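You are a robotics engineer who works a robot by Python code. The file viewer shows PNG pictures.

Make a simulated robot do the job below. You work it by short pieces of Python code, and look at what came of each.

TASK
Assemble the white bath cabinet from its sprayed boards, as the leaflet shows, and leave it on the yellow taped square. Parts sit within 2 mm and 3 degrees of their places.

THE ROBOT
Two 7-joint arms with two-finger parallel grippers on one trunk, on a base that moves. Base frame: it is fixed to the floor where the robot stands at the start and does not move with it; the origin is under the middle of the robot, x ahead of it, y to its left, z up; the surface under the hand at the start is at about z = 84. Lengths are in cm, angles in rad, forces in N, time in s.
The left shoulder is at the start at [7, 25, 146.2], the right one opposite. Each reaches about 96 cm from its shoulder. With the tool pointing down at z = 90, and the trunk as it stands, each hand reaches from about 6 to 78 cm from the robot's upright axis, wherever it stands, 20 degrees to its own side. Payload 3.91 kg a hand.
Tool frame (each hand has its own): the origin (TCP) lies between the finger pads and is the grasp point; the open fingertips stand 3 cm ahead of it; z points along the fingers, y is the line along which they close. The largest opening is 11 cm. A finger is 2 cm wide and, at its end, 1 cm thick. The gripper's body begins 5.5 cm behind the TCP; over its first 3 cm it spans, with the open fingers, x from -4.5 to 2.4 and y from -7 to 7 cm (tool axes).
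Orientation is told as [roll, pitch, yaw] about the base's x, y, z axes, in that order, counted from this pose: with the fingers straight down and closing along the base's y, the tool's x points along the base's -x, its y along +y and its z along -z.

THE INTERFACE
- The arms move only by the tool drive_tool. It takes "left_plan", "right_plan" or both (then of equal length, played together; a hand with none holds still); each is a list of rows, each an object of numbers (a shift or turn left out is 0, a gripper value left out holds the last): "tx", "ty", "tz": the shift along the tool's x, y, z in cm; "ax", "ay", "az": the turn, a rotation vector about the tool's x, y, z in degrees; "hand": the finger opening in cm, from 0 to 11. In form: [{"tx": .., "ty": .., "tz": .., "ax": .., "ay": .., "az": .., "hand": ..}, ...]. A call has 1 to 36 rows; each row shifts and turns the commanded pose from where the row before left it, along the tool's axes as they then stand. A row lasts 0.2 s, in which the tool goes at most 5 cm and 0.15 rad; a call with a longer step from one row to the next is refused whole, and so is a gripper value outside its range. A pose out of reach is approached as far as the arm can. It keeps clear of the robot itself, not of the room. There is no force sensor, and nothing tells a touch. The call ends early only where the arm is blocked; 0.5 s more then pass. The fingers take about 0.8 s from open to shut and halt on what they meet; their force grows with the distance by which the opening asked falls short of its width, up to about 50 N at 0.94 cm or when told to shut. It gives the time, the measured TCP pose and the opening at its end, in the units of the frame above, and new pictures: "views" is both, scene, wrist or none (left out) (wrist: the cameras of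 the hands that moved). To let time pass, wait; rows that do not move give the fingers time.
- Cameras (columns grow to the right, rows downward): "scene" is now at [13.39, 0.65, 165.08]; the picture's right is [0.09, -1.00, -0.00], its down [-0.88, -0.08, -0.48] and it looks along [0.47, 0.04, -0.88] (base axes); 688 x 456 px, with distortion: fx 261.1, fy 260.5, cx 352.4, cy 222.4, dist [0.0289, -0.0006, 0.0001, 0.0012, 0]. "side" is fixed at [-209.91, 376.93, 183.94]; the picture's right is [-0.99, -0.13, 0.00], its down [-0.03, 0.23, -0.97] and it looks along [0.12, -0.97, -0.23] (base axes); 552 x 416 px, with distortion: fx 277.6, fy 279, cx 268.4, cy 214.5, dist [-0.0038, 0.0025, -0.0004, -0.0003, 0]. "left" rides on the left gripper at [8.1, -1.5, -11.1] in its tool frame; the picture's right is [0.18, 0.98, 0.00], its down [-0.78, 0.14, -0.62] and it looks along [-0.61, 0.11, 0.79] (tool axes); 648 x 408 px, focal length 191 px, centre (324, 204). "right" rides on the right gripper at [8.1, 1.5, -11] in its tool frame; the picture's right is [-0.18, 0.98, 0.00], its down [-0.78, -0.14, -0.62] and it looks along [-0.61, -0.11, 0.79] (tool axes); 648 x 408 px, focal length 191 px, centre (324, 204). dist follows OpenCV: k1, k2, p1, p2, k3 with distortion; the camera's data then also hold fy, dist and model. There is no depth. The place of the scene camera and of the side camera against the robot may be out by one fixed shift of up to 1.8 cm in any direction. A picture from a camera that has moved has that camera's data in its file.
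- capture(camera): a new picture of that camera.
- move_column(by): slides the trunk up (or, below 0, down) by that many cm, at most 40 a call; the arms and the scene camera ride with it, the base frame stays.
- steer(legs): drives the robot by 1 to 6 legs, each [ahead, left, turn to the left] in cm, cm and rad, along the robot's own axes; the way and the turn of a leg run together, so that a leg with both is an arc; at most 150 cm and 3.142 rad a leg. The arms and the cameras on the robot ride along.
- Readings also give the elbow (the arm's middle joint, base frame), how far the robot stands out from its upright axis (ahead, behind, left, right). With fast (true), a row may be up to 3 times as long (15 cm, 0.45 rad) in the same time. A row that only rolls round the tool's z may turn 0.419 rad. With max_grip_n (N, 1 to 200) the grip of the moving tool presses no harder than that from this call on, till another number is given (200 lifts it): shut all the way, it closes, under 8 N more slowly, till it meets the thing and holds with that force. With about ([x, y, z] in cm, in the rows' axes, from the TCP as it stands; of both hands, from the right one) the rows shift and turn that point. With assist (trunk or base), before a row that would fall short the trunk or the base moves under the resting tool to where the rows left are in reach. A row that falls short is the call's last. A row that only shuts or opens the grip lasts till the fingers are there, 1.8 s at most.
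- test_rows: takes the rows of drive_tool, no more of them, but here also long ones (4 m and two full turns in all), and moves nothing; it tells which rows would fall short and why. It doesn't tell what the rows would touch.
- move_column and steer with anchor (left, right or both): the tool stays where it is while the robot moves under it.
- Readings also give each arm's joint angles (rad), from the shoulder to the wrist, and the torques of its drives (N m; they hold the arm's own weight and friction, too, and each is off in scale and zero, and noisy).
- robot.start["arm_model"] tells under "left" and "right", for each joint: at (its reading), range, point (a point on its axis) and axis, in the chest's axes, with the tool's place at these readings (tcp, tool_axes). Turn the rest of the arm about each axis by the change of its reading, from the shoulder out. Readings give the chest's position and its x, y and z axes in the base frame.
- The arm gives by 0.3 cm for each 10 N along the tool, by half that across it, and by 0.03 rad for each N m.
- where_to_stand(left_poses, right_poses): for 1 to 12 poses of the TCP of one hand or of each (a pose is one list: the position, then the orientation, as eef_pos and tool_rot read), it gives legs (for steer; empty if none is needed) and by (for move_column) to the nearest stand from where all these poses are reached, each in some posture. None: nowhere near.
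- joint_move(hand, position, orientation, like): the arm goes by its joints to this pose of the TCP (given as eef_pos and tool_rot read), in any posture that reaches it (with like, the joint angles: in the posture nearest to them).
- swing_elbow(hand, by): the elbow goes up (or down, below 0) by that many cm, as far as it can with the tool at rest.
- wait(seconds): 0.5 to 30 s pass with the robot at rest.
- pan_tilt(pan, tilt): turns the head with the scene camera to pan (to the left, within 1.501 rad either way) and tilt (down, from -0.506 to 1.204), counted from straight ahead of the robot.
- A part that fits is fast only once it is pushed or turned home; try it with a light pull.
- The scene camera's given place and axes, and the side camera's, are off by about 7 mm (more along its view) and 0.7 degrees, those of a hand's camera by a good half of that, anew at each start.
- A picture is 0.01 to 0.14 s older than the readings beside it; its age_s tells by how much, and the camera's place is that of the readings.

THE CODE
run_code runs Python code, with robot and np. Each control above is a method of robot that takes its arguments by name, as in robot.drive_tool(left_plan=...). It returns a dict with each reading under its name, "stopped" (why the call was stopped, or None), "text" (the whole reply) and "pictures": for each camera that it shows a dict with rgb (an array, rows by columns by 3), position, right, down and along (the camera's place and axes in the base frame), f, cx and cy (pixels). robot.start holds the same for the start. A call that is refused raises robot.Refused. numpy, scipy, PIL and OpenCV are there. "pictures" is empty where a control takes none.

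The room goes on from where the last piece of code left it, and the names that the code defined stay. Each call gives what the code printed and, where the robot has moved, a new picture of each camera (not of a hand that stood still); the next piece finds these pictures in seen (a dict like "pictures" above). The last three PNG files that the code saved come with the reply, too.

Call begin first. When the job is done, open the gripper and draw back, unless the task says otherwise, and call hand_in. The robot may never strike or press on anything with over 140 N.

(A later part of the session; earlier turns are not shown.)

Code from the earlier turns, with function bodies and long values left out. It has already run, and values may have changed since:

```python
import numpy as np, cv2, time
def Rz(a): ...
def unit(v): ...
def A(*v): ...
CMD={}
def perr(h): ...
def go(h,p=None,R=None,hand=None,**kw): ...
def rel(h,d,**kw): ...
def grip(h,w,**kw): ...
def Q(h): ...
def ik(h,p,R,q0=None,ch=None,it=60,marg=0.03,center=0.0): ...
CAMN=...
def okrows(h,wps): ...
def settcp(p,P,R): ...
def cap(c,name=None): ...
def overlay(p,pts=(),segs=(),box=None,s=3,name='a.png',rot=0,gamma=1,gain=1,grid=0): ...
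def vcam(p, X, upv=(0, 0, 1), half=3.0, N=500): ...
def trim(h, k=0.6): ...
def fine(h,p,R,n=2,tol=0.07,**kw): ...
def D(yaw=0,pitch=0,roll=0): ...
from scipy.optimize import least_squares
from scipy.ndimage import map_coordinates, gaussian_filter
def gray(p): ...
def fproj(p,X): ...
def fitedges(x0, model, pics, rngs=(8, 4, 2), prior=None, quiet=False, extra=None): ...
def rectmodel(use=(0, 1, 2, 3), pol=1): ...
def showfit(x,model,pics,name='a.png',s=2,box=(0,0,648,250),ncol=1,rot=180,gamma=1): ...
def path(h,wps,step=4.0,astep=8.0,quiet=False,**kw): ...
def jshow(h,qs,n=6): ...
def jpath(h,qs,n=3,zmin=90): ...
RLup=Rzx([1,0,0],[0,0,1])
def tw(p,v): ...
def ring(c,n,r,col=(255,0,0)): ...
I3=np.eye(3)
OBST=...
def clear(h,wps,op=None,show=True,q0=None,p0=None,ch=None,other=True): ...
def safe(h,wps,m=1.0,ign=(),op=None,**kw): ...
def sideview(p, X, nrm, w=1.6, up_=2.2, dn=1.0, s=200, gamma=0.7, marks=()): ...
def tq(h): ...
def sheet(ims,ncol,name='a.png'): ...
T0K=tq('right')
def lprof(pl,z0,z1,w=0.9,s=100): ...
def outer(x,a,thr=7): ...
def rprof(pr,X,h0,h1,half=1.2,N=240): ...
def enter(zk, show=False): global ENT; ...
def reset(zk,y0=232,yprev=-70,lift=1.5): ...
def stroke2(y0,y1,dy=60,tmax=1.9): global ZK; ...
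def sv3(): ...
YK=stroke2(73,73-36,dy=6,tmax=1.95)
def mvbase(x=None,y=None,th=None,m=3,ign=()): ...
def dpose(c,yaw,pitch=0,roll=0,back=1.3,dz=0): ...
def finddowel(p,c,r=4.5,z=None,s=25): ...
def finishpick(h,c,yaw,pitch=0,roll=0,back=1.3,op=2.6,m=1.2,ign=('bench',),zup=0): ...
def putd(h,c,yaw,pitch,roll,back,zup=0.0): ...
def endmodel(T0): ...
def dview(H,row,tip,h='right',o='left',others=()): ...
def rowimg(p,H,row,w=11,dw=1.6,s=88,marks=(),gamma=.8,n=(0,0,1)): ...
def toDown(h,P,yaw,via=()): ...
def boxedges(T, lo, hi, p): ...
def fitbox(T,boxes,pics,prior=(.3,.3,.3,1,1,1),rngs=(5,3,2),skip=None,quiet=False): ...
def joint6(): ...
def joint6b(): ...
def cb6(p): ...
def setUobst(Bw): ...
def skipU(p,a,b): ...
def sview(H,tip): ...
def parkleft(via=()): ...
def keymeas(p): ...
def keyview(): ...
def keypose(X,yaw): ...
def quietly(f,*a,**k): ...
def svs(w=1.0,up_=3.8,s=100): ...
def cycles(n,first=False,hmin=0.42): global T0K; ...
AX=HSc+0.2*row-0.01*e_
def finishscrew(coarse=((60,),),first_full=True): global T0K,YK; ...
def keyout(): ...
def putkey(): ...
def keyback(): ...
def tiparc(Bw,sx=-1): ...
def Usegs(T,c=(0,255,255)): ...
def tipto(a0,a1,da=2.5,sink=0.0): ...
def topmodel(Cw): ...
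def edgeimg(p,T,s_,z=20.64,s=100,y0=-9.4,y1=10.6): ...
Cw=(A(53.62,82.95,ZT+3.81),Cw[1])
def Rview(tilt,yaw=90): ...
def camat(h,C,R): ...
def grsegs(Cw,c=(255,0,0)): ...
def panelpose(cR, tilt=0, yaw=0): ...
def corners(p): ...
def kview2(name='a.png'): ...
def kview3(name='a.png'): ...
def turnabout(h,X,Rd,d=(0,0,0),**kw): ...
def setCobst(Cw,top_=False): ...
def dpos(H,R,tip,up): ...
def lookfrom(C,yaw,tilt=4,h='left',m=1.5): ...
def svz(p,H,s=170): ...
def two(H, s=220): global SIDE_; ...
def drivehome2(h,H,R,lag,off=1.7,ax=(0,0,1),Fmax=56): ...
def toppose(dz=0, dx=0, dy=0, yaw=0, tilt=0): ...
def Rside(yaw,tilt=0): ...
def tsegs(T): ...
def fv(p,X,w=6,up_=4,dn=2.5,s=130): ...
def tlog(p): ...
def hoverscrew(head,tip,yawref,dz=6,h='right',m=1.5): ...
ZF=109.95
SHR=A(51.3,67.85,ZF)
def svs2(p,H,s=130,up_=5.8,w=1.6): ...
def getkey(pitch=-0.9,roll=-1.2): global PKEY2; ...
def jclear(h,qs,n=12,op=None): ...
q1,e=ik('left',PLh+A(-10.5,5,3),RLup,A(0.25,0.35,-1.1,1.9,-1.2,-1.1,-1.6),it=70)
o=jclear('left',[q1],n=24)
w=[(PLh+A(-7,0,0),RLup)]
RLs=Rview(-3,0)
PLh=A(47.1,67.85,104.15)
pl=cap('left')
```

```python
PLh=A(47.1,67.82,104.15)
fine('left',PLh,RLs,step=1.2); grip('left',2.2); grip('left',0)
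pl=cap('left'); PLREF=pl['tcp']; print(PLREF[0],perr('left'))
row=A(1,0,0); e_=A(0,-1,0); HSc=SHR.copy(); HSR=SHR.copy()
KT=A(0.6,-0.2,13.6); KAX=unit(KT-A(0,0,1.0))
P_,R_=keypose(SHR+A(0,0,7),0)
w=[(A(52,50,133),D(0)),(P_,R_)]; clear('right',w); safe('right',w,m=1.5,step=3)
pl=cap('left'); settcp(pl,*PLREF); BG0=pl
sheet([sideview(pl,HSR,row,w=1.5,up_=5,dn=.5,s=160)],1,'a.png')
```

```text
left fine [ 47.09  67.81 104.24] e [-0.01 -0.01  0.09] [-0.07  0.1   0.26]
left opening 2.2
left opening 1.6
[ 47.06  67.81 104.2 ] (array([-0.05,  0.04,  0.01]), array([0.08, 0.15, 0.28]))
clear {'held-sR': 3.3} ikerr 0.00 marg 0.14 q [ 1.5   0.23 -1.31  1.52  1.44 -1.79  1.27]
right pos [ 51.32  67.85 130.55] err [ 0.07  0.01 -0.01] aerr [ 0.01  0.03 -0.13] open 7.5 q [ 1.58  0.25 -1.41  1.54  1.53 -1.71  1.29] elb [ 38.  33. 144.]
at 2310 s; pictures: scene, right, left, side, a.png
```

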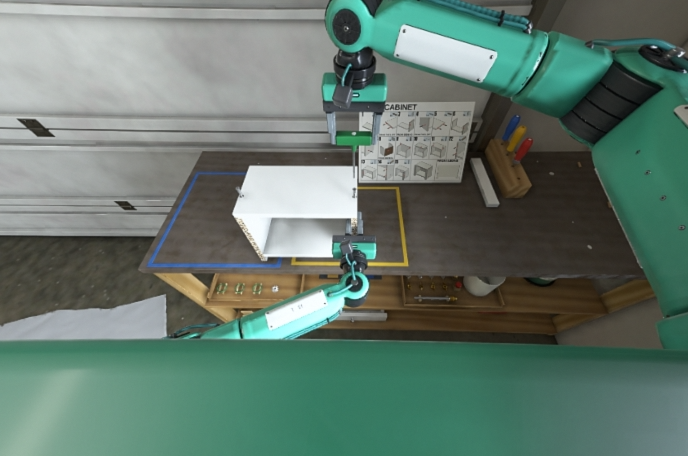

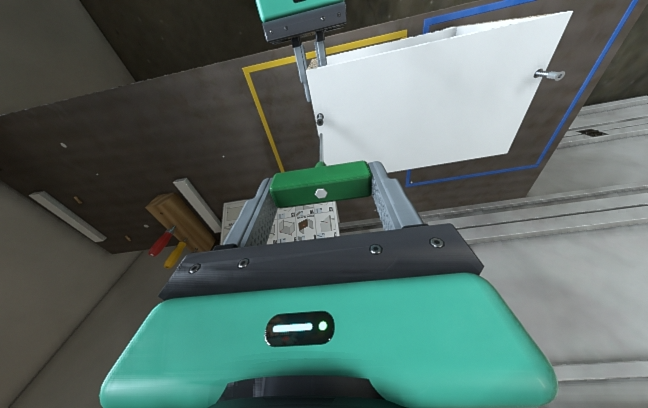

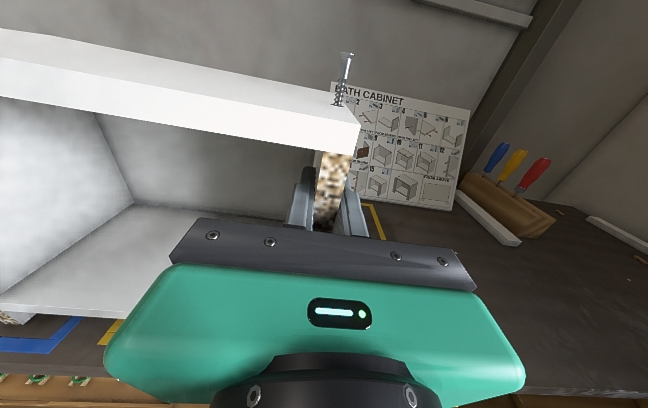

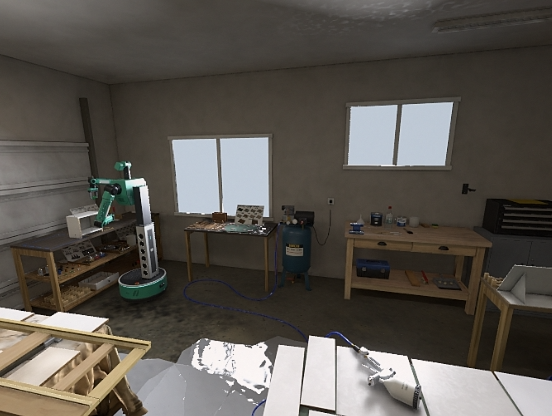

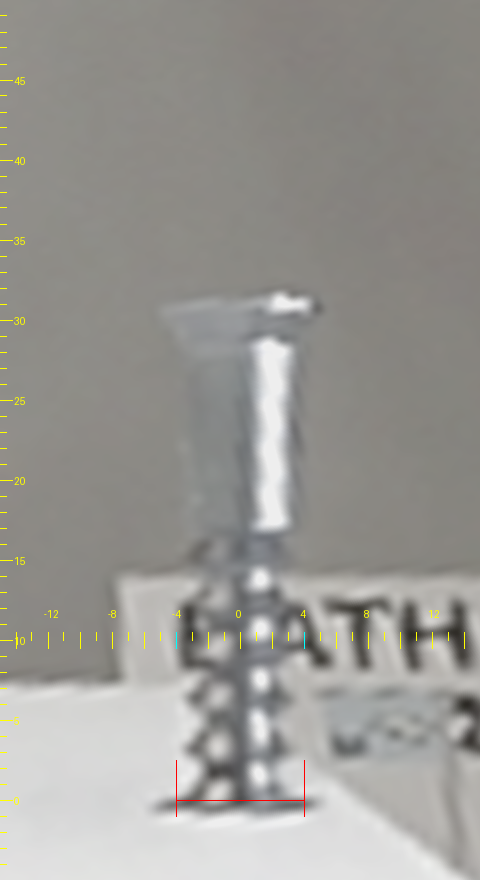

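```python
KC=[]; ims=[]
Xc_=SHR+A(0,0,3.75)
ycur=0
def keyto(X,yaw):
    global ycur
    n=max(1,int(np.ceil(abs(yaw-ycur)/8.4))); X0=tw(CMD['right'],KT)
    path('right',[keypose(X0+(np.array(X)-X0)*t,ycur+(yaw-ycur)*t) for t in np.linspace(0,1,n+1)[1:]],astep=8.5,step=1.5,quiet=True); ycur=yaw
keyto(Xc_+A(0,0,1),-60); keyto(Xc_,-60)
for yw in(-60,30,120,210):
    keyto(Xc_,yw); ims.append(keyview())
sheet(ims,4,'a.png')
```

```text
j7 2.34 tip e,row,z [-0.17  0.04  3.82]
j7 0.76 tip e,row,z [-0.04  0.01  3.62]
j7 -0.84 tip e,row,z [-0.06  0.14  3.76]
j7 -2.40 tip e,row,z [0.03 0.01 3.67]
at 2321 s; pictures: scene, right, side, a.png
```

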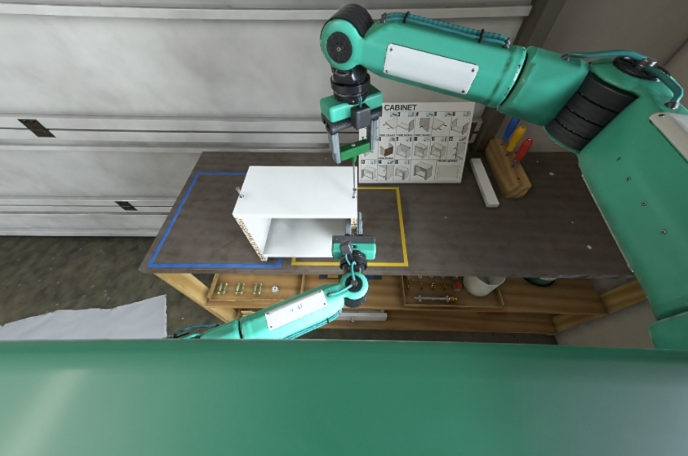

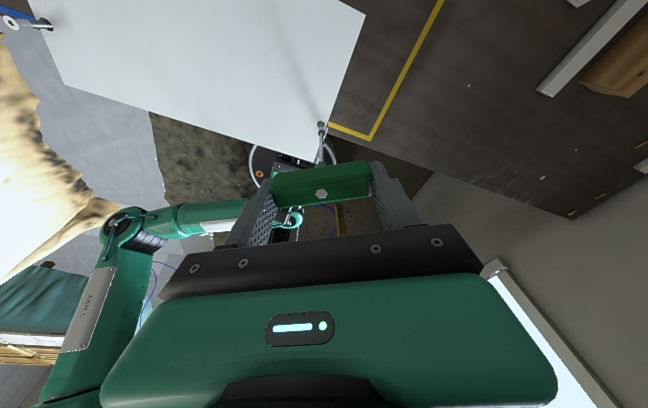

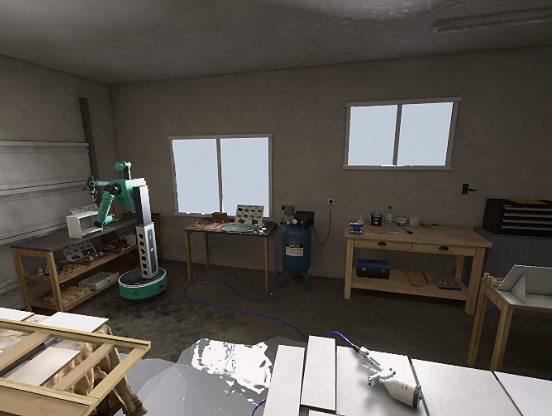

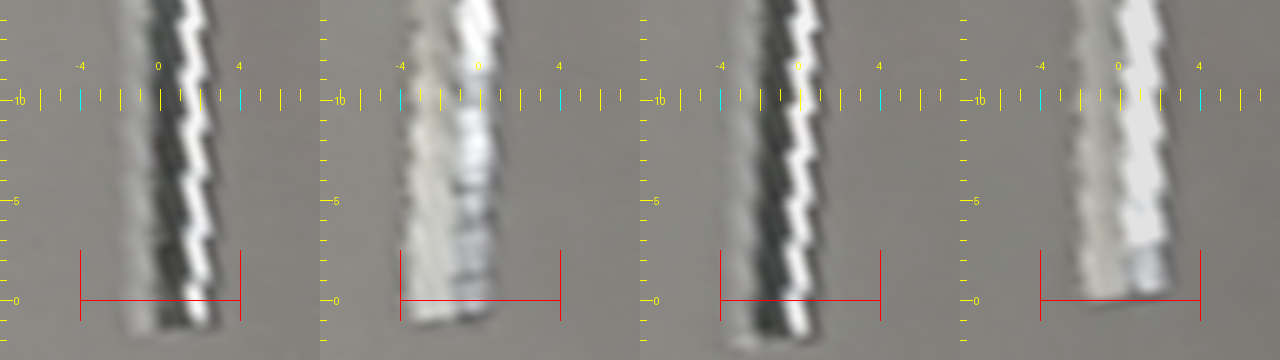

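```python
KT=A(0.473,-0.17,13.7); KAX=unit(KT-A(0,0,1.0))
AXE=0.0; ZMINP=1.55
def koff(zk,show=False):
    pl=cap('left'); settcp(pl,*PLREF); pr=cap('right'); tip=tw(pr,KT); ht=zk+0.27-HSc[2]; zt=tip[2]-HSc[2]
    z0=max(zt+0.25,ht+0.2,ZMINP); kc,kw=outer(*lprof(pl,z0,z0+0.5)); sc_=AXE
    H=A(AX[0],AX[1],zk+0.27)
    hc,hw,u=rprof(pr,H,-0.2,0.1); tc,tw_,_=rprof(pr,H,0.75,1.15)
    d=np.linalg.solve(np.array([e_[:2],u[:2]]),[kc-sc_,tc-hc])
    print('  key %.3f(w%.2f) screw %.3f | key %.3f(w%.2f) head %.3f(w%.2f) -> off'%(kc,kw,sc_,tc,tw_,hc,hw),np.round(d,3),'tipz %.2f'%(zt-ht))
    if show: koff.ims=[sideview(pl,HSR+A(0,0,ht),row,w=1.2,up_=1.0,dn=1.4,s=200),overlay(vcam(pr,H,half=1.6,N=480),s=1,name=None,gamma=1.2)]
    return A(d[0],d[1],0),zt-ht
AX=SHR+A(0.03,-0.05,0); ZK=HSc[2]+3.1-0.27; Y0=228; Y1=-73
keyto(A(AX[0],AX[1],ZK+0.62),Y0); print(Q('right'))
d=koff(ZK,True); sheet(koff.ims,2,'a.png')
```

```text
[ 1.56  0.22 -1.47  1.49  1.55 -1.71 -2.71]
  key 0.050(w0.37) screw 0.000 | key 0.057(w0.92) head -0.008(w0.69) -> off [-0.17 -0.05] tipz 0.29
at 2322 s; pictures: scene, right, side, a.png
```

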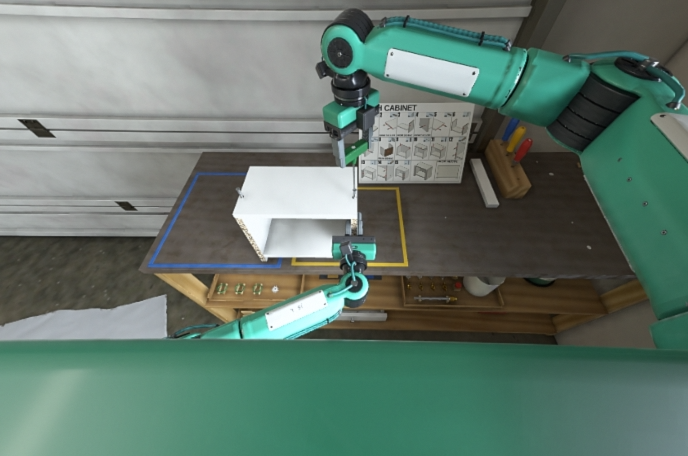

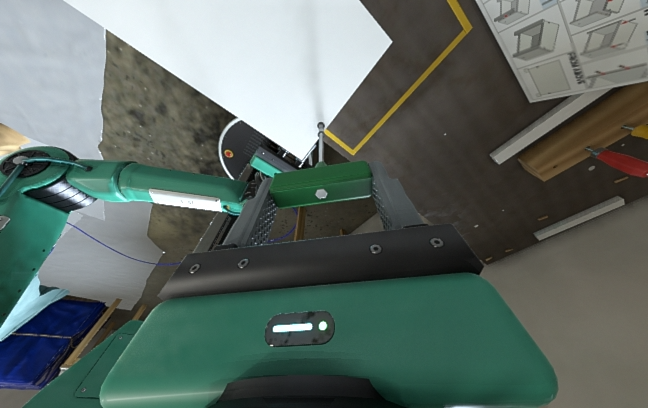

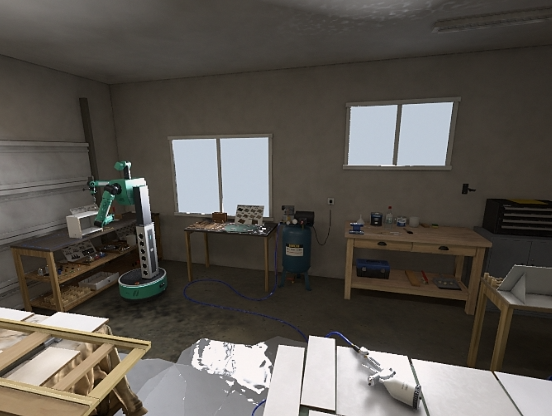

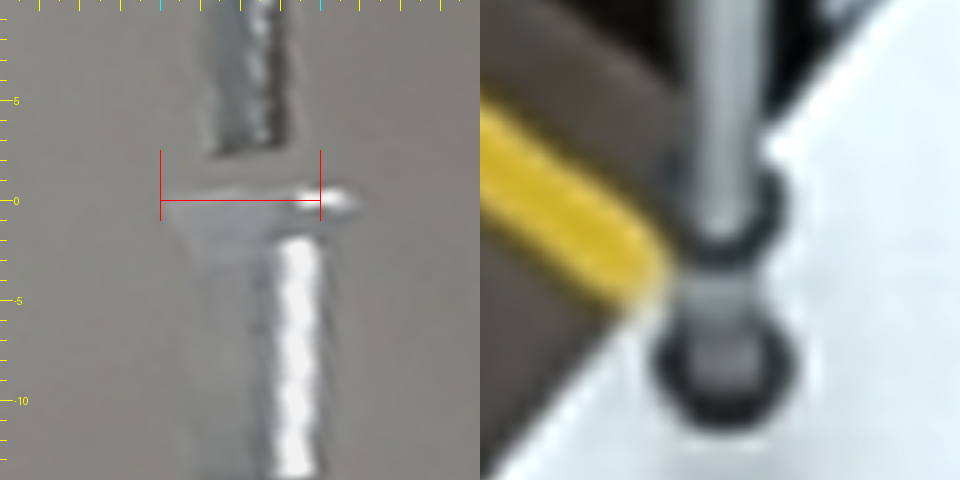

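```python
def ringfit(pr,H,span=75,r0=0.5,rfree=False):
    c=np.array(H,float); g=gray(pr); d=pr['position']-c; a0=np.arctan2(d[1],d[0])
    for it in range(3):
        pts=[]
        for a in a0+np.radians(np.linspace(-span,span,21)):
            rr=np.arange(0.25,0.80,0.01); X=c+rr[:,None]*A(np.cos(a),np.sin(a),0); uv,_=fproj(pr,X)
            v=map_coordinates(g,[uv[:,1],uv[:,0]],order=1); hi=v[-14:].max(); i0=v[:-12].argmin(); lo=v[i0]
            if hi-lo<25: continue
            j=i0+np.argmax(v[i0:]>(lo+hi)/2); r=np.interp((lo+hi)/2,v[j-1:j+1],rr[j-1:j+1]); pts.append(c[:2]+r*A(np.cos(a),np.sin(a),0)[:2])
        pts=np.array(pts)
        if len(pts)<8: raise RuntimeError('no ring')
        f=least_squares(lambda x:np.r_[np.linalg.norm(pts-x[:2],axis=1)-x[2],(x[2]-r0)*(0.1 if rfree else 10)],np.r_[c[:2],r0],loss='cauchy',f_scale=0.03); c[:2]=f.x[:2]
    ringfit.info=(len(pts),round(float(f.x[2]),3),round(float(np.median(np.abs(f.fun[:-1]))),3)); return c
for i in range(2):
    pr=cap('right'); c=ringfit(pr,SHR,rfree=True); print(c,ringfit.info,'tip',tw(pr,KT))
u=vcam(pr,A(AX[0],AX[1],ZK+0.27),half=1.6,N=480)['right']; print(u)
```

```text
[ 51.23  67.76 109.95] (21, 0.534, 0.002) tip [ 51.27  67.75 113.34]
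[ 51.22  67.77 109.95] (21, 0.534, 0.003) tip [ 51.27  67.75 113.34]
[-0.61  0.79  0.  ]
at 2322 s; pictures: none, as the robot has not moved
```

```python
KB=A(-0.02,-0.04,0); RR0=0.534
def koff(zk,show=False):
    global HRING
    pr=cap('right'); tip=tw(pr,KT); ht=zk+0.27-HSc[2]; zt=tip[2]-HSc[2]
    HRING=ringfit(pr,A(AX[0],AX[1],HSc[2]),r0=RR0); d=tip-HRING-KB; d[2]=0
    print('  ring',np.round(HRING[:2],2),ringfit.info,'-> off',np.round(d[:2],3),'tipz %.2f'%(zt-ht))
    if show:
        pl=cap('left'); settcp(pl,*PLREF); koff.ims=[sideview(pl,HSR+A(0,0,ht),row,w=1.2,up_=1.0,dn=1.4,s=200),overlay(vcam(pr,HRING,half=1.6,N=480),segs=ring(HRING,(0,0,1),RR0),s=1,name=None,gamma=1.2)]
    return d,zt-ht
AX=A(51.21,67.73,ZF)
cycles(2,first=True)
```

```text
5 ) -> off [-0.04 -0.05] tipz 0.11 | in  tip e,row,z [-0.14  0.11  2.84] lag 0.43 aer
    end tip e,row,z [ 0.02 -0.04  2.64] lag 0.49 aerr [-0.02 -0.28  0.57] t7 0.18 F [ -4.  -3. -14.] j7 2.54 sank 0.19
8  -> off [-0.02  0.01] tipz -0.01 | in  tip e,row,z [-0.08  0.01  2.5 ] lag 0.28 aer
    end tip e,row,z [-0.03 -0.07  2.33] lag 0.36 aerr [ 0.65 -0.49  0.87] t7 0.20 F [ -2.  -2. -12.] j7 2.54 sank 0.31
at 2352 s; pictures: scene, right, side, a.png
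```

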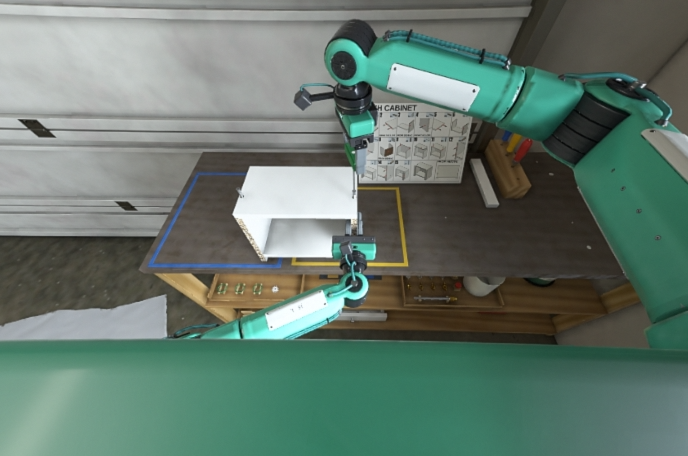

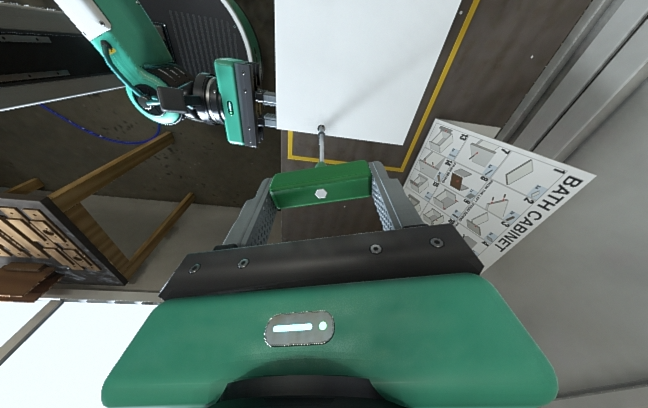

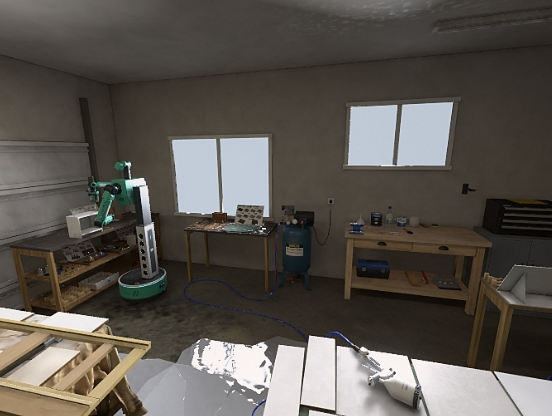

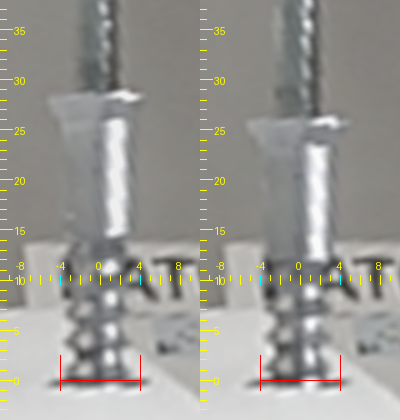

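```python
cycles(5)
```

```text
7 ) -> off [-0.02  0.03] tipz 0.08 | in  tip e,row,z [-0.14 -0.09  2.32] lag 0.41 aer
    end tip e,row,z [-0.07 -0.02  2.13] lag 0.47 aerr [ 0.11 -0.3   1.09] t7 0.40 F [ -2.  -4. -10.] j7 2.54 sank 0.20
4 ) -> off [ 0.   -0.02] tipz 0.14 | in  tip e,row,z [-0.14  0.06  2.1 ] lag 0.38 aer
    end tip e,row,z [ 0.01 -0.13  1.8 ] lag 0.34 aerr [ 0.36 -0.16  1.02] t7 0.39 F [ -1.  -2. -12.] j7 2.54 sank 0.33
5 06) -> off [0.07 0.06] tipz 0.05 | in  tip e,row,z [-0.12  0.06  1.8 ] lag 0.42 aer
    end tip e,row,z [ 0.  -0.1  1.6] lag 0.46 aerr [-0.34 -0.02  1.18] t7 0.50 F [  1.  -2. -11.] j7 2.54 sank 0.21
3 ) -> off [-0.01 -0.01] tipz 0.26 | in  tip e,row,z [-0.03  0.01  1.6 ] lag 0.43 aer
    end tip e,row,z [-0.01 -0.11  1.31] lag 0.39 aerr [ 0.16 -0.65  1.5 ] t7 0.51 F [ -0.  -0. -14.] j7 2.54 sank 0.28
7 ) -> off [ 0.01 -0.03] tipz 0.22 | in  tip e,row,z [-0.11  0.01  1.35] lag 0.46 aer
    end tip e,row,z [-0.06 -0.09  1.05] lag 0.41 aerr [ 0.08 -0.01  1.82] t7 0.71 F [  4.   2. -16.] j7 2.53 sank 0.26
at 2440 s; pictures: scene, right, side, a.png
```

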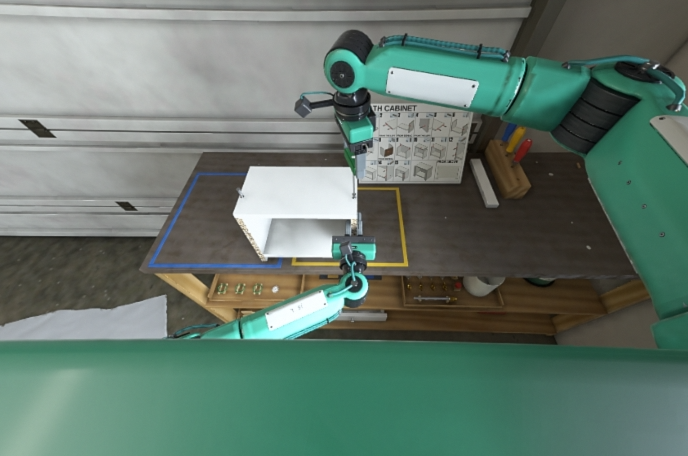

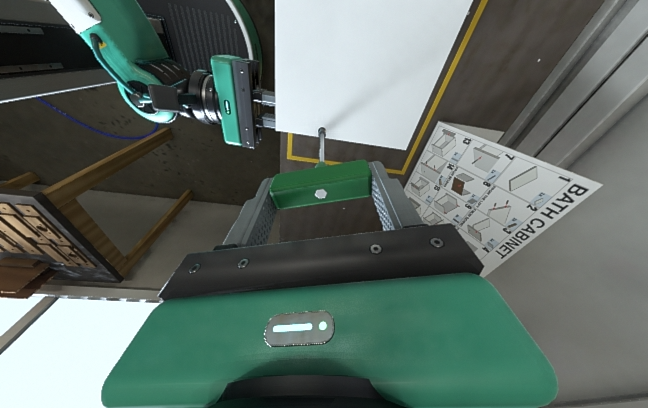

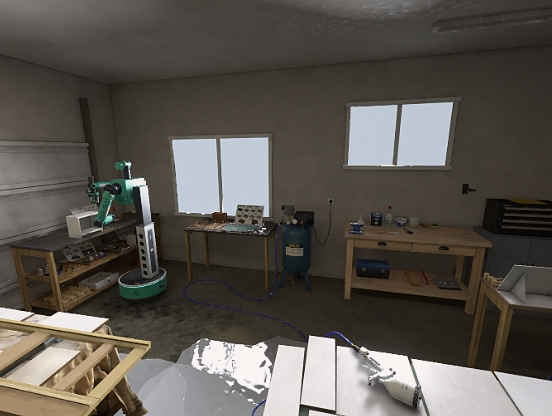

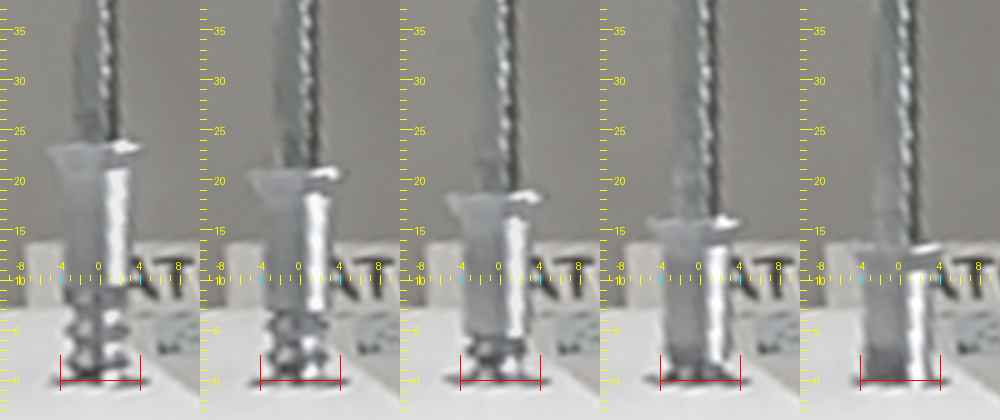

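```python
cycles(4); print(ZK+0.27-HSc[2])
```

```text
8 15) -> off [0.01 0.04] tipz 0.05 | in  tip e,row,z [-0.12 -0.1   1.1 ] lag 0.46 aer
    end tip e,row,z [-0.03 -0.18  0.82] lag 0.43 aerr [ 0.76 -0.09  1.83] t7 0.68 F [  2.  -1. -15.] j7 2.53 sank 0.24
3 ) -> off [-0.02 -0.01] tipz 0.14 | in  tip e,row,z [-0.14 -0.06  0.8 ] lag 0.40 aer
    end tip e,row,z [-0.   -0.06  0.56] lag 0.42 aerr [-0.01  0.26  1.69] t7 0.73 F [  2.  -1. -13.] j7 2.53 sank 0.25
8 12) -> off [0.01 0.02] tipz 0.15 | in  tip e,row,z [-0.16 -0.11  0.54] lag 0.39 aer
    end tip e,row,z [-0.   -0.15  0.35] lag 0.46 aerr [ 0.35 -0.28  2.58] t7 0.91 F [  5.   2. -15.] j7 2.52 sank 0.21
5  -> off [-0.01  0.05] tipz -0.01 | in  tip e,row,z [-0.13 -0.05  0.3 ] lag 0.37 aer
    end tip e,row,z [ 0.02 -0.22 -0.  ] lag 0.32 aerr [-0.23 -0.17  2.45] t7 1.07 F [  2.  -3. -10.] j7 2.52 sank 0.36
0.2672285444226077
at 2510 s; pictures: scene, right, side, a.png
```

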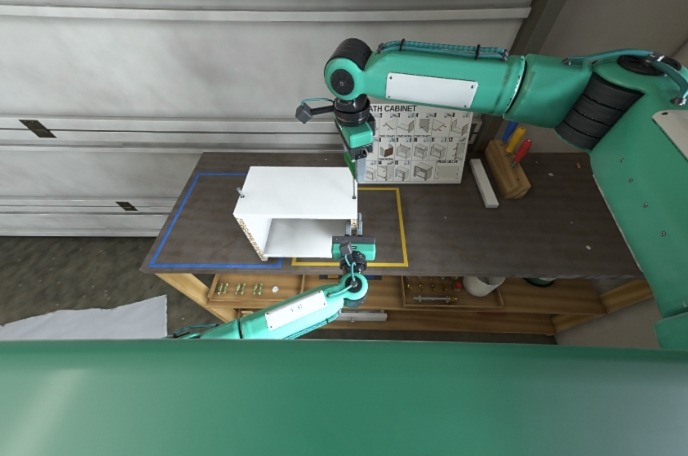

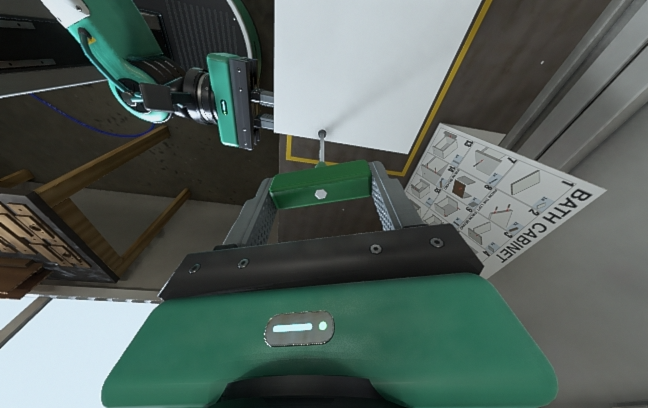

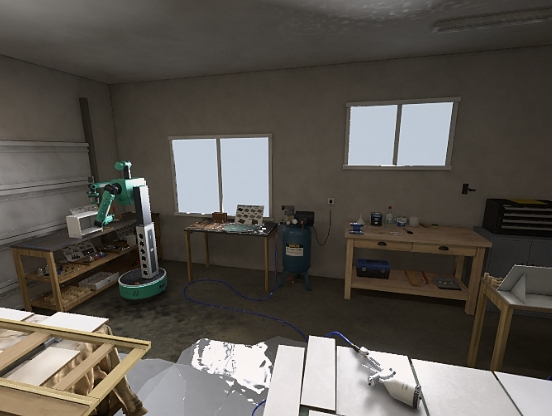

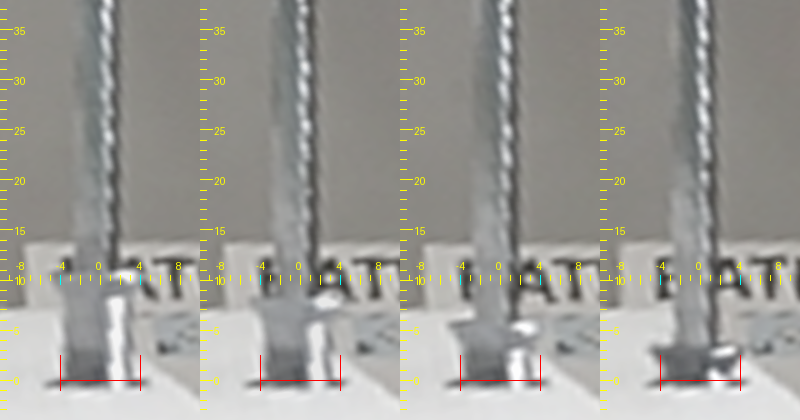

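```python
print(finishscrew())
```

```text
178:0.90(h0.36) 128:1.03(h0.27) 78:1.06(h0.17) 62:0.97(h0.16) 46:0.73(h0.15) 30:0.97(h0.13) 14:0.96(h0.17) -2:0.98(h0.15) -18:1.03(h0.17) -34:1.06(h0.18) -50:1.11(h0.12) -66:0.80(h0.10) -73:0.93(h0.09) 
Traceback (most recent call last):
  File "code306", line 1, in <module>
    print(finishscrew())
          ~~~~~~~~~~~^^
  File "code186", line 5, in finishscrew
    quietly(reset,ZK,Y0,Y1); T0K=tq('right'); ok=quietly(enter,ZK); assert ok
                                                                           ^^
AssertionError
at 2560 s; pictures: scene, right, side
```

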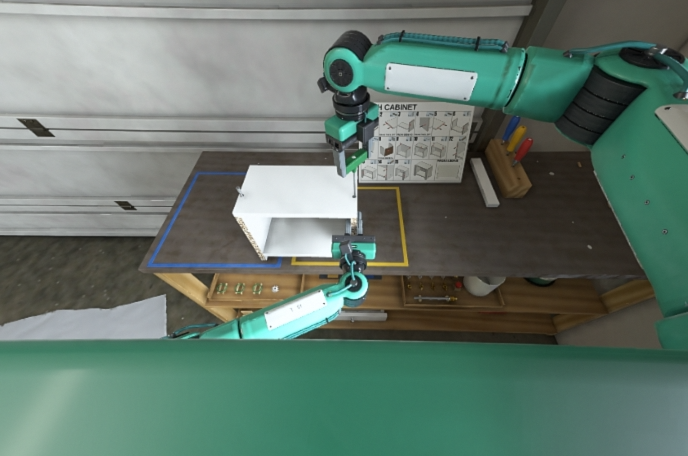

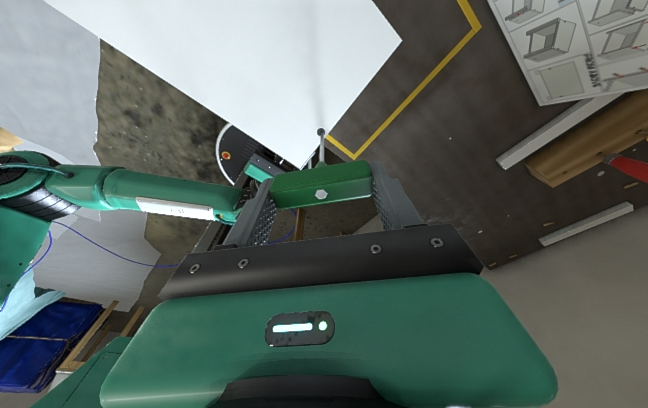

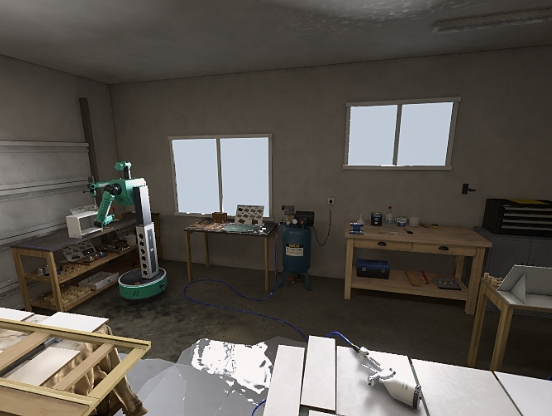

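```python
print(quietly.txt)
d=koff(ZK,True); sheet(koff.ims,2,'a.png'); print(ZK-HSc[2])
```

```text
ring [51.42 67.83] (21, 0.534, 0.006) -> off [-0.1  -0.26] tipz 0.21
  ring [51.23 67.78] (21, 0.533, 0.012) -> off [0.1  0.02] tipz 0.22
  ring [51.29 67.9 ] (21, 0.534, 0.007) -> off [-0.01  0.01] tipz 0.12
in  tip e,row,z [-0.02 -0.    0.12] lag 0.71 aerr [-0.49 -0.3   0.11] t7 -0.02 F [  0.   2. -17.] j7 -2.71
  ring [51.29 67.87] (21, 0.534, 0.006) -> off [0.02 0.05] tipz 0.20
  ring [51.36 67.86] (21, 0.534, 0.004) -> off [-0.05 -0.05] tipz 0.13
  ring [51.38 67.85] (21, 0.534, 0.006) -> off [-0.05 -0.05] tipz 0.13
  ring [51.36 67.85] (21, 0.534, 0.006) -> off [-0.01  0.06] tipz 0.20
in  tip e,row,z [ 0.11 -0.06  0.08] lag 0.67 aerr [-0.38 -0.09  0.33] t7 -0.01 F [  1.   0. -14.] j7 -2.72
  ring [51.29 67.84] (21, 0.534, 0.002) -> off [0.07 0.07] tipz 0.42
  ring [51.21 67.78] (21, 0.534, 0.004) -> off [-0.02 -0.15] tipz -0.07
  ring [51.33 67.83] (21, 0.534, 0.005) -> off [ 0.02 -0.03] tipz -0.01
in  tip e,row,z [-0.05  0.04  0.12] lag 0.72 aerr [-0.53 -0.35  0.17] t7 -0.01 F [ -1.   0. -17.] j7 -2.71

  ring [51.32 67.81] (21, 0.534, 0.005) -> off [-0.03 -0.05] tipz 0.27
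-0.17547777416929478
at 2560 s; pictures: a.png
```

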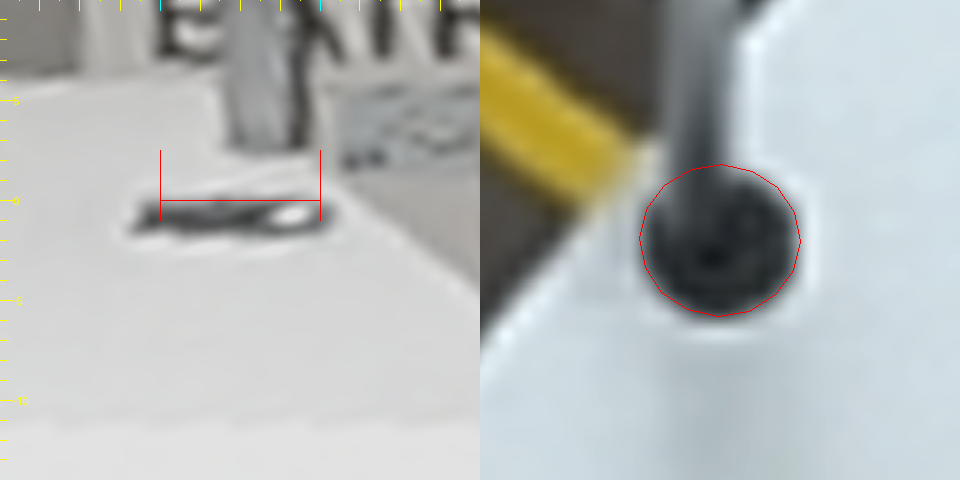

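```python
KT=KT+A(-0.036,0.14,0); KAX=unit(KT-A(0,0,1.0)); print(KT)
AX=A(51.29,67.79,ZF)
go('right',*keypose(A(AX[0],AX[1],ZK+0.7),Y0),quiet=True); trim('right',0.8); go('right',*keypose(A(AX[0],AX[1],ZK+0.55),Y0),quiet=True)
d=koff(ZK,True); sheet(koff.ims,2,'a.png')
```

```text
[ 0.44 -0.03 13.7 ]
  ring [51.27 67.85] (21, 0.533, 0.008) -> off [-0.05 -0.11] tipz 0.17
at 2561 s; pictures: scene, side, a.png
```

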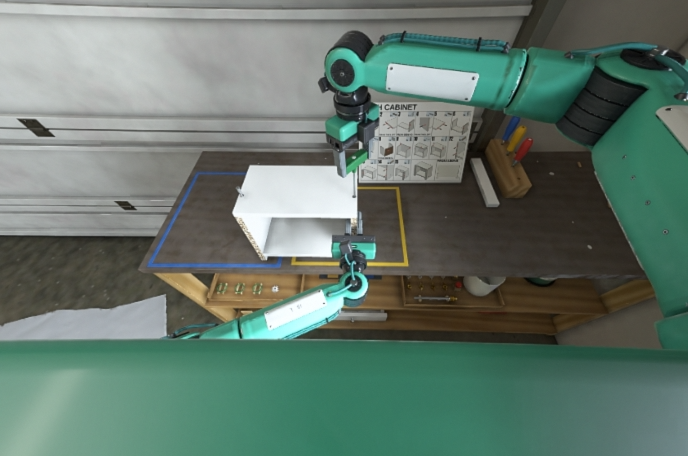

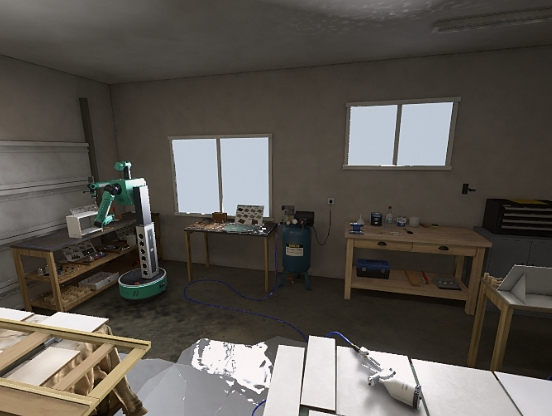

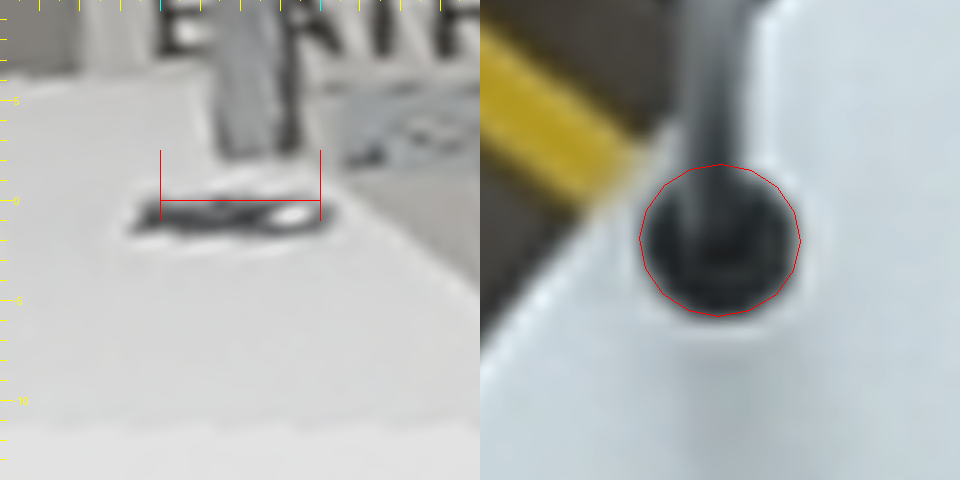

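```python
def finishscrew(hover=False):
    global T0K,YK
    ims=[]; done=False
    for st in range(3):
        if not(hover and st==0): quietly(reset,ZK,Y0,Y1)
        T0K=tq('right'); ok=quietly(enter,ZK)
        if not ok: print(quietly.txt); return None
        y=Y0
        while y>Y1+0.1:
            t=tq('right')[6]-T0K[6]; h=ZK+0.27-HSc[2]
            dy=6 if t>1.33 else (50 if (h>0.2 and st==0) else 16)
            y=quietly(stroke2,y,max(Y1,y-dy),dy=dy); t=tq('right')[6]-T0K[6]; print('%d:%.2f(h%.2f)'%(y,t,ZK+0.27-HSc[2]),end=' ')
            if t>1.93: done=True; break
        print(); ims.append(svs(1.2,0.9,200)); YK=y
        if done or ZK+0.27-HSc[2]<-0.15: break
    sheet(ims,3); return done
print(finishscrew(True))
```

```text
212:0.99(h0.04) 196:0.95(h0.08) 180:0.97(h-0.02) 164:1.13(h0.01) 148:0.97(h-0.05) 132:1.12(h-0.09) 116:0.87(h-0.05) 100:0.88(h-0.03) 84:1.13(h-0.08) 68:1.85(h-0.05) 62:2.39(h-0.05) 
True
at 2572 s; pictures: scene, right, side, a.png
```

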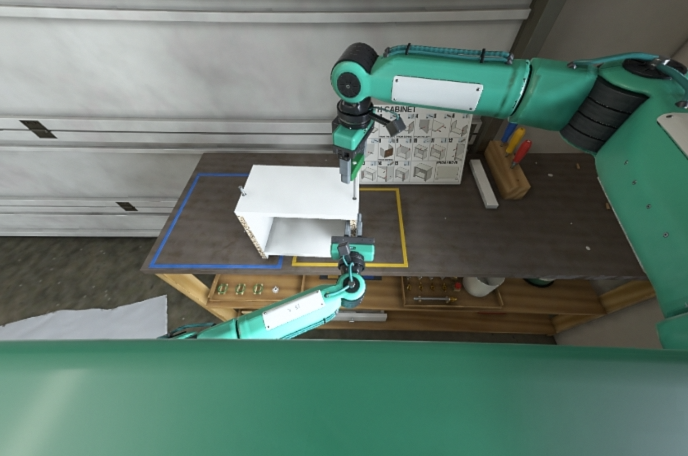

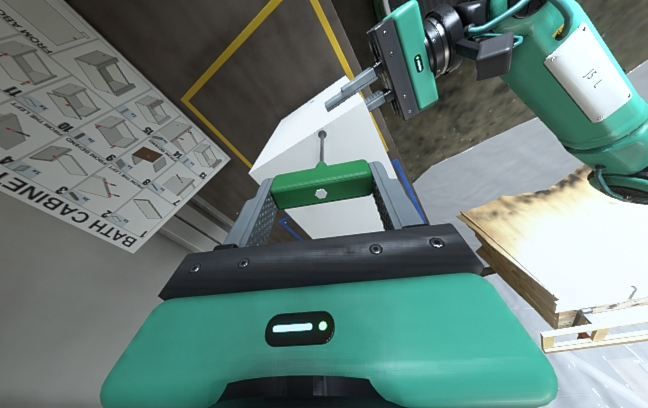

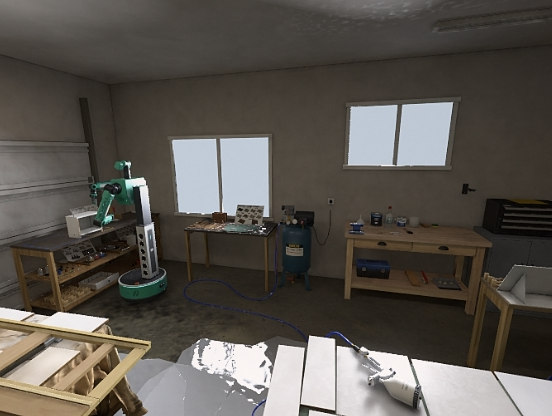

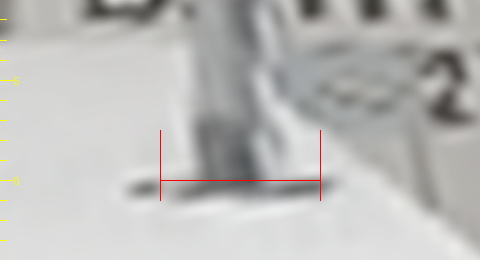

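```python
YK=YK+2; keyout()
pl=cap('left'); print(perr('left'),pl['tcp'][0]-PLREF[0]); i0=svs(1.2,0.9,200)
grip('left',4.2); rel('left',(-7,0,0),step=1.5,quiet=True)
ycur=YK+6; keyto(A(52,76,ZF+8),0)
pr=cap('right','c11a'); pl=cap('left','c11b')
TOPB=(A(-16,-8.4,20.47),A(16,9.6,22.07))
xT=fitedges([54.3,83,0,18,32,ZF],rectmodel(),[pr],prior=(1,1,3,0.02,0.02,0.01)); showfit(xT,rectmodel(),[pr],box=(0,0,648,300))
```

```text
(array([-0.01,  0.04,  0.09]), array([ 0.1 , -0.31, -0.93])) [0.   0.08 0.07]
left opening 4.18
fit [54.517, 82.913, -1.039, 19.517, 32.112, 109.951] n 195 med 0.06
at 2580 s; pictures: scene, right, left, side, a.png
```

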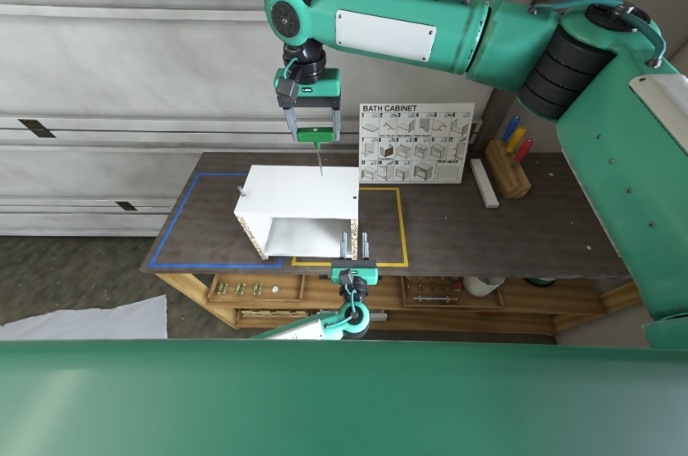

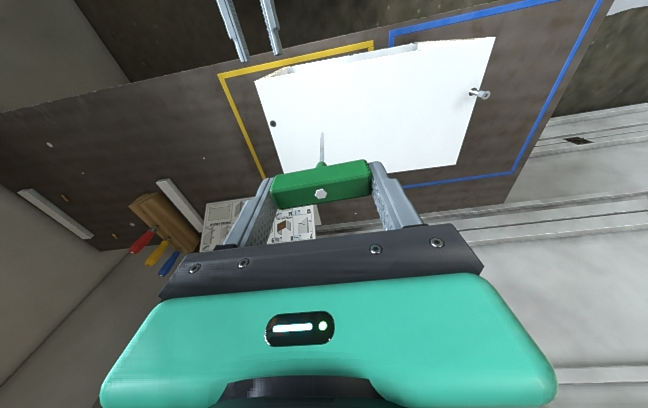

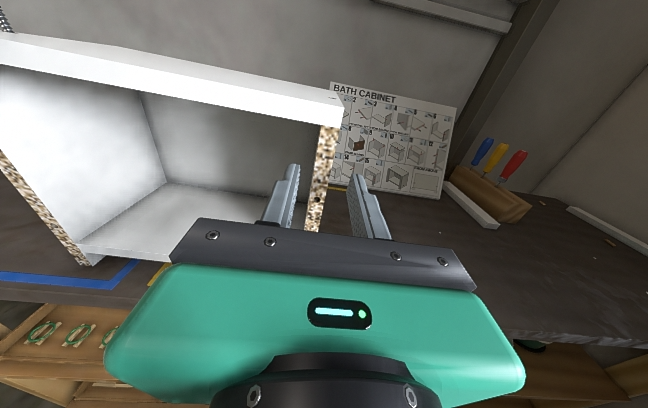

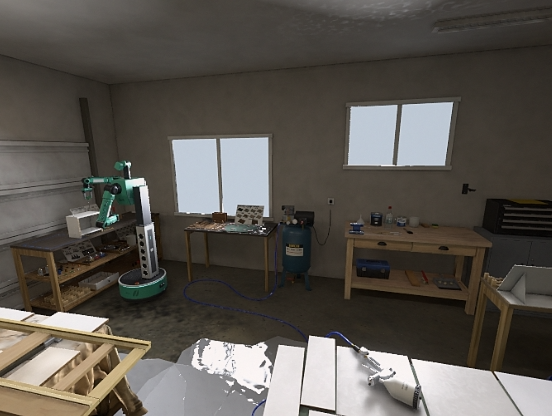

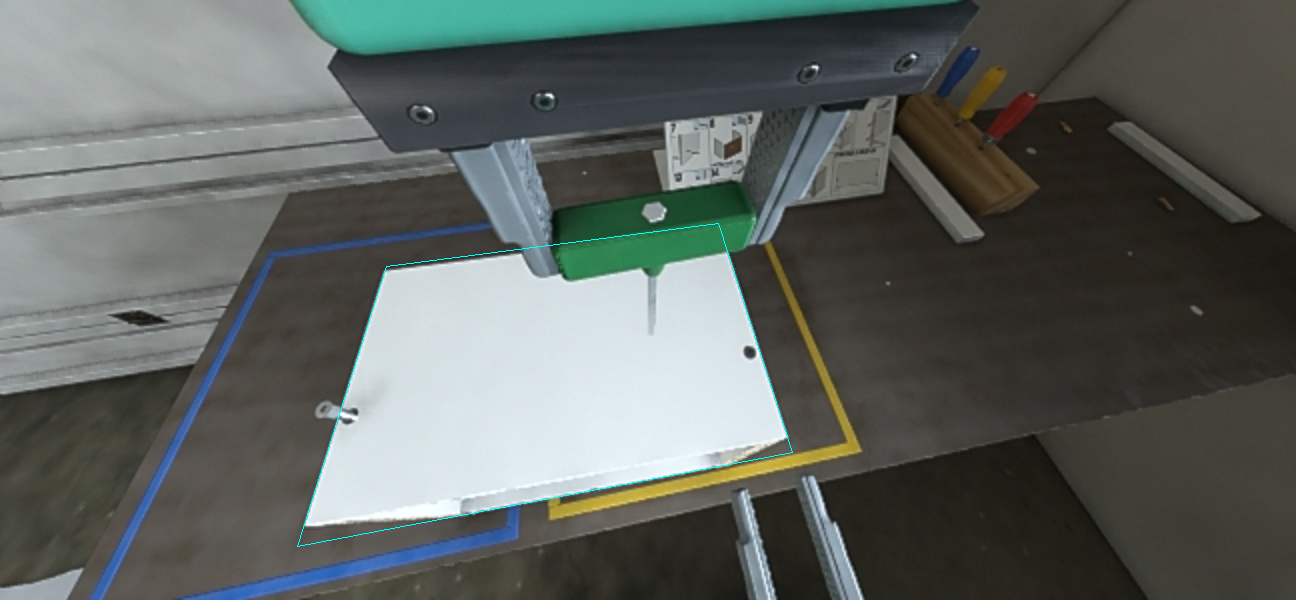

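```python
OBST.pop('sR',None)
Cw=(A(53.95,82.93,87.86),Rz(-1.04)@Cw[1]); setCobst(Cw,True); SHL=A(51.85,98.12,ZF); OBST['sL']=(SHL,I3,A(-.5,-.5,0),A(.5,.5,3.3))
rel('left',(-2,0,0),quiet=True); keyto(A(52,67.8,ZF+7),0)
mvbase(-7.5,96.3,0,m=2.5)
trim('left'); 
RLs=Rview(-3,-1); PLh=A(47.65,98.2,104.15)
safe('left',[(PLh+A(-6.5,0,0),RLs,4.2)],m=1.2,step=2,quiet=True); fine('left',PLh+A(-5.8,0,0),RLs,step=1)
go('right',*keypose(SHL+A(0,0,6),0),quiet=True); ycur=0
pl=cap('left'); pr=cap('right'); c=ringfit(pr,SHL,r0=RR0); print(c,ringfit.info)
sheet([sideview(pl,A(45.85,98.2,108.33),A(1,0,0),w=4,up_=2.5,dn=3,s=100),overlay(vcam(pr,c,half=1.6,N=480),segs=ring(c,(0,0,1),RR0),s=1,name=None,gamma=1.2)],2,'a.png')
```

```text
baseW [-7.24 96.88 -0.15]
left fine [ 41.89  98.24 104.18] e [0.04 0.04 0.03] [ 0.03 -0.04  0.05]
[ 52.02  98.11 109.95] (21, 0.534, 0.005)
at 2589 s; pictures: scene, right, left, side, a.png
```

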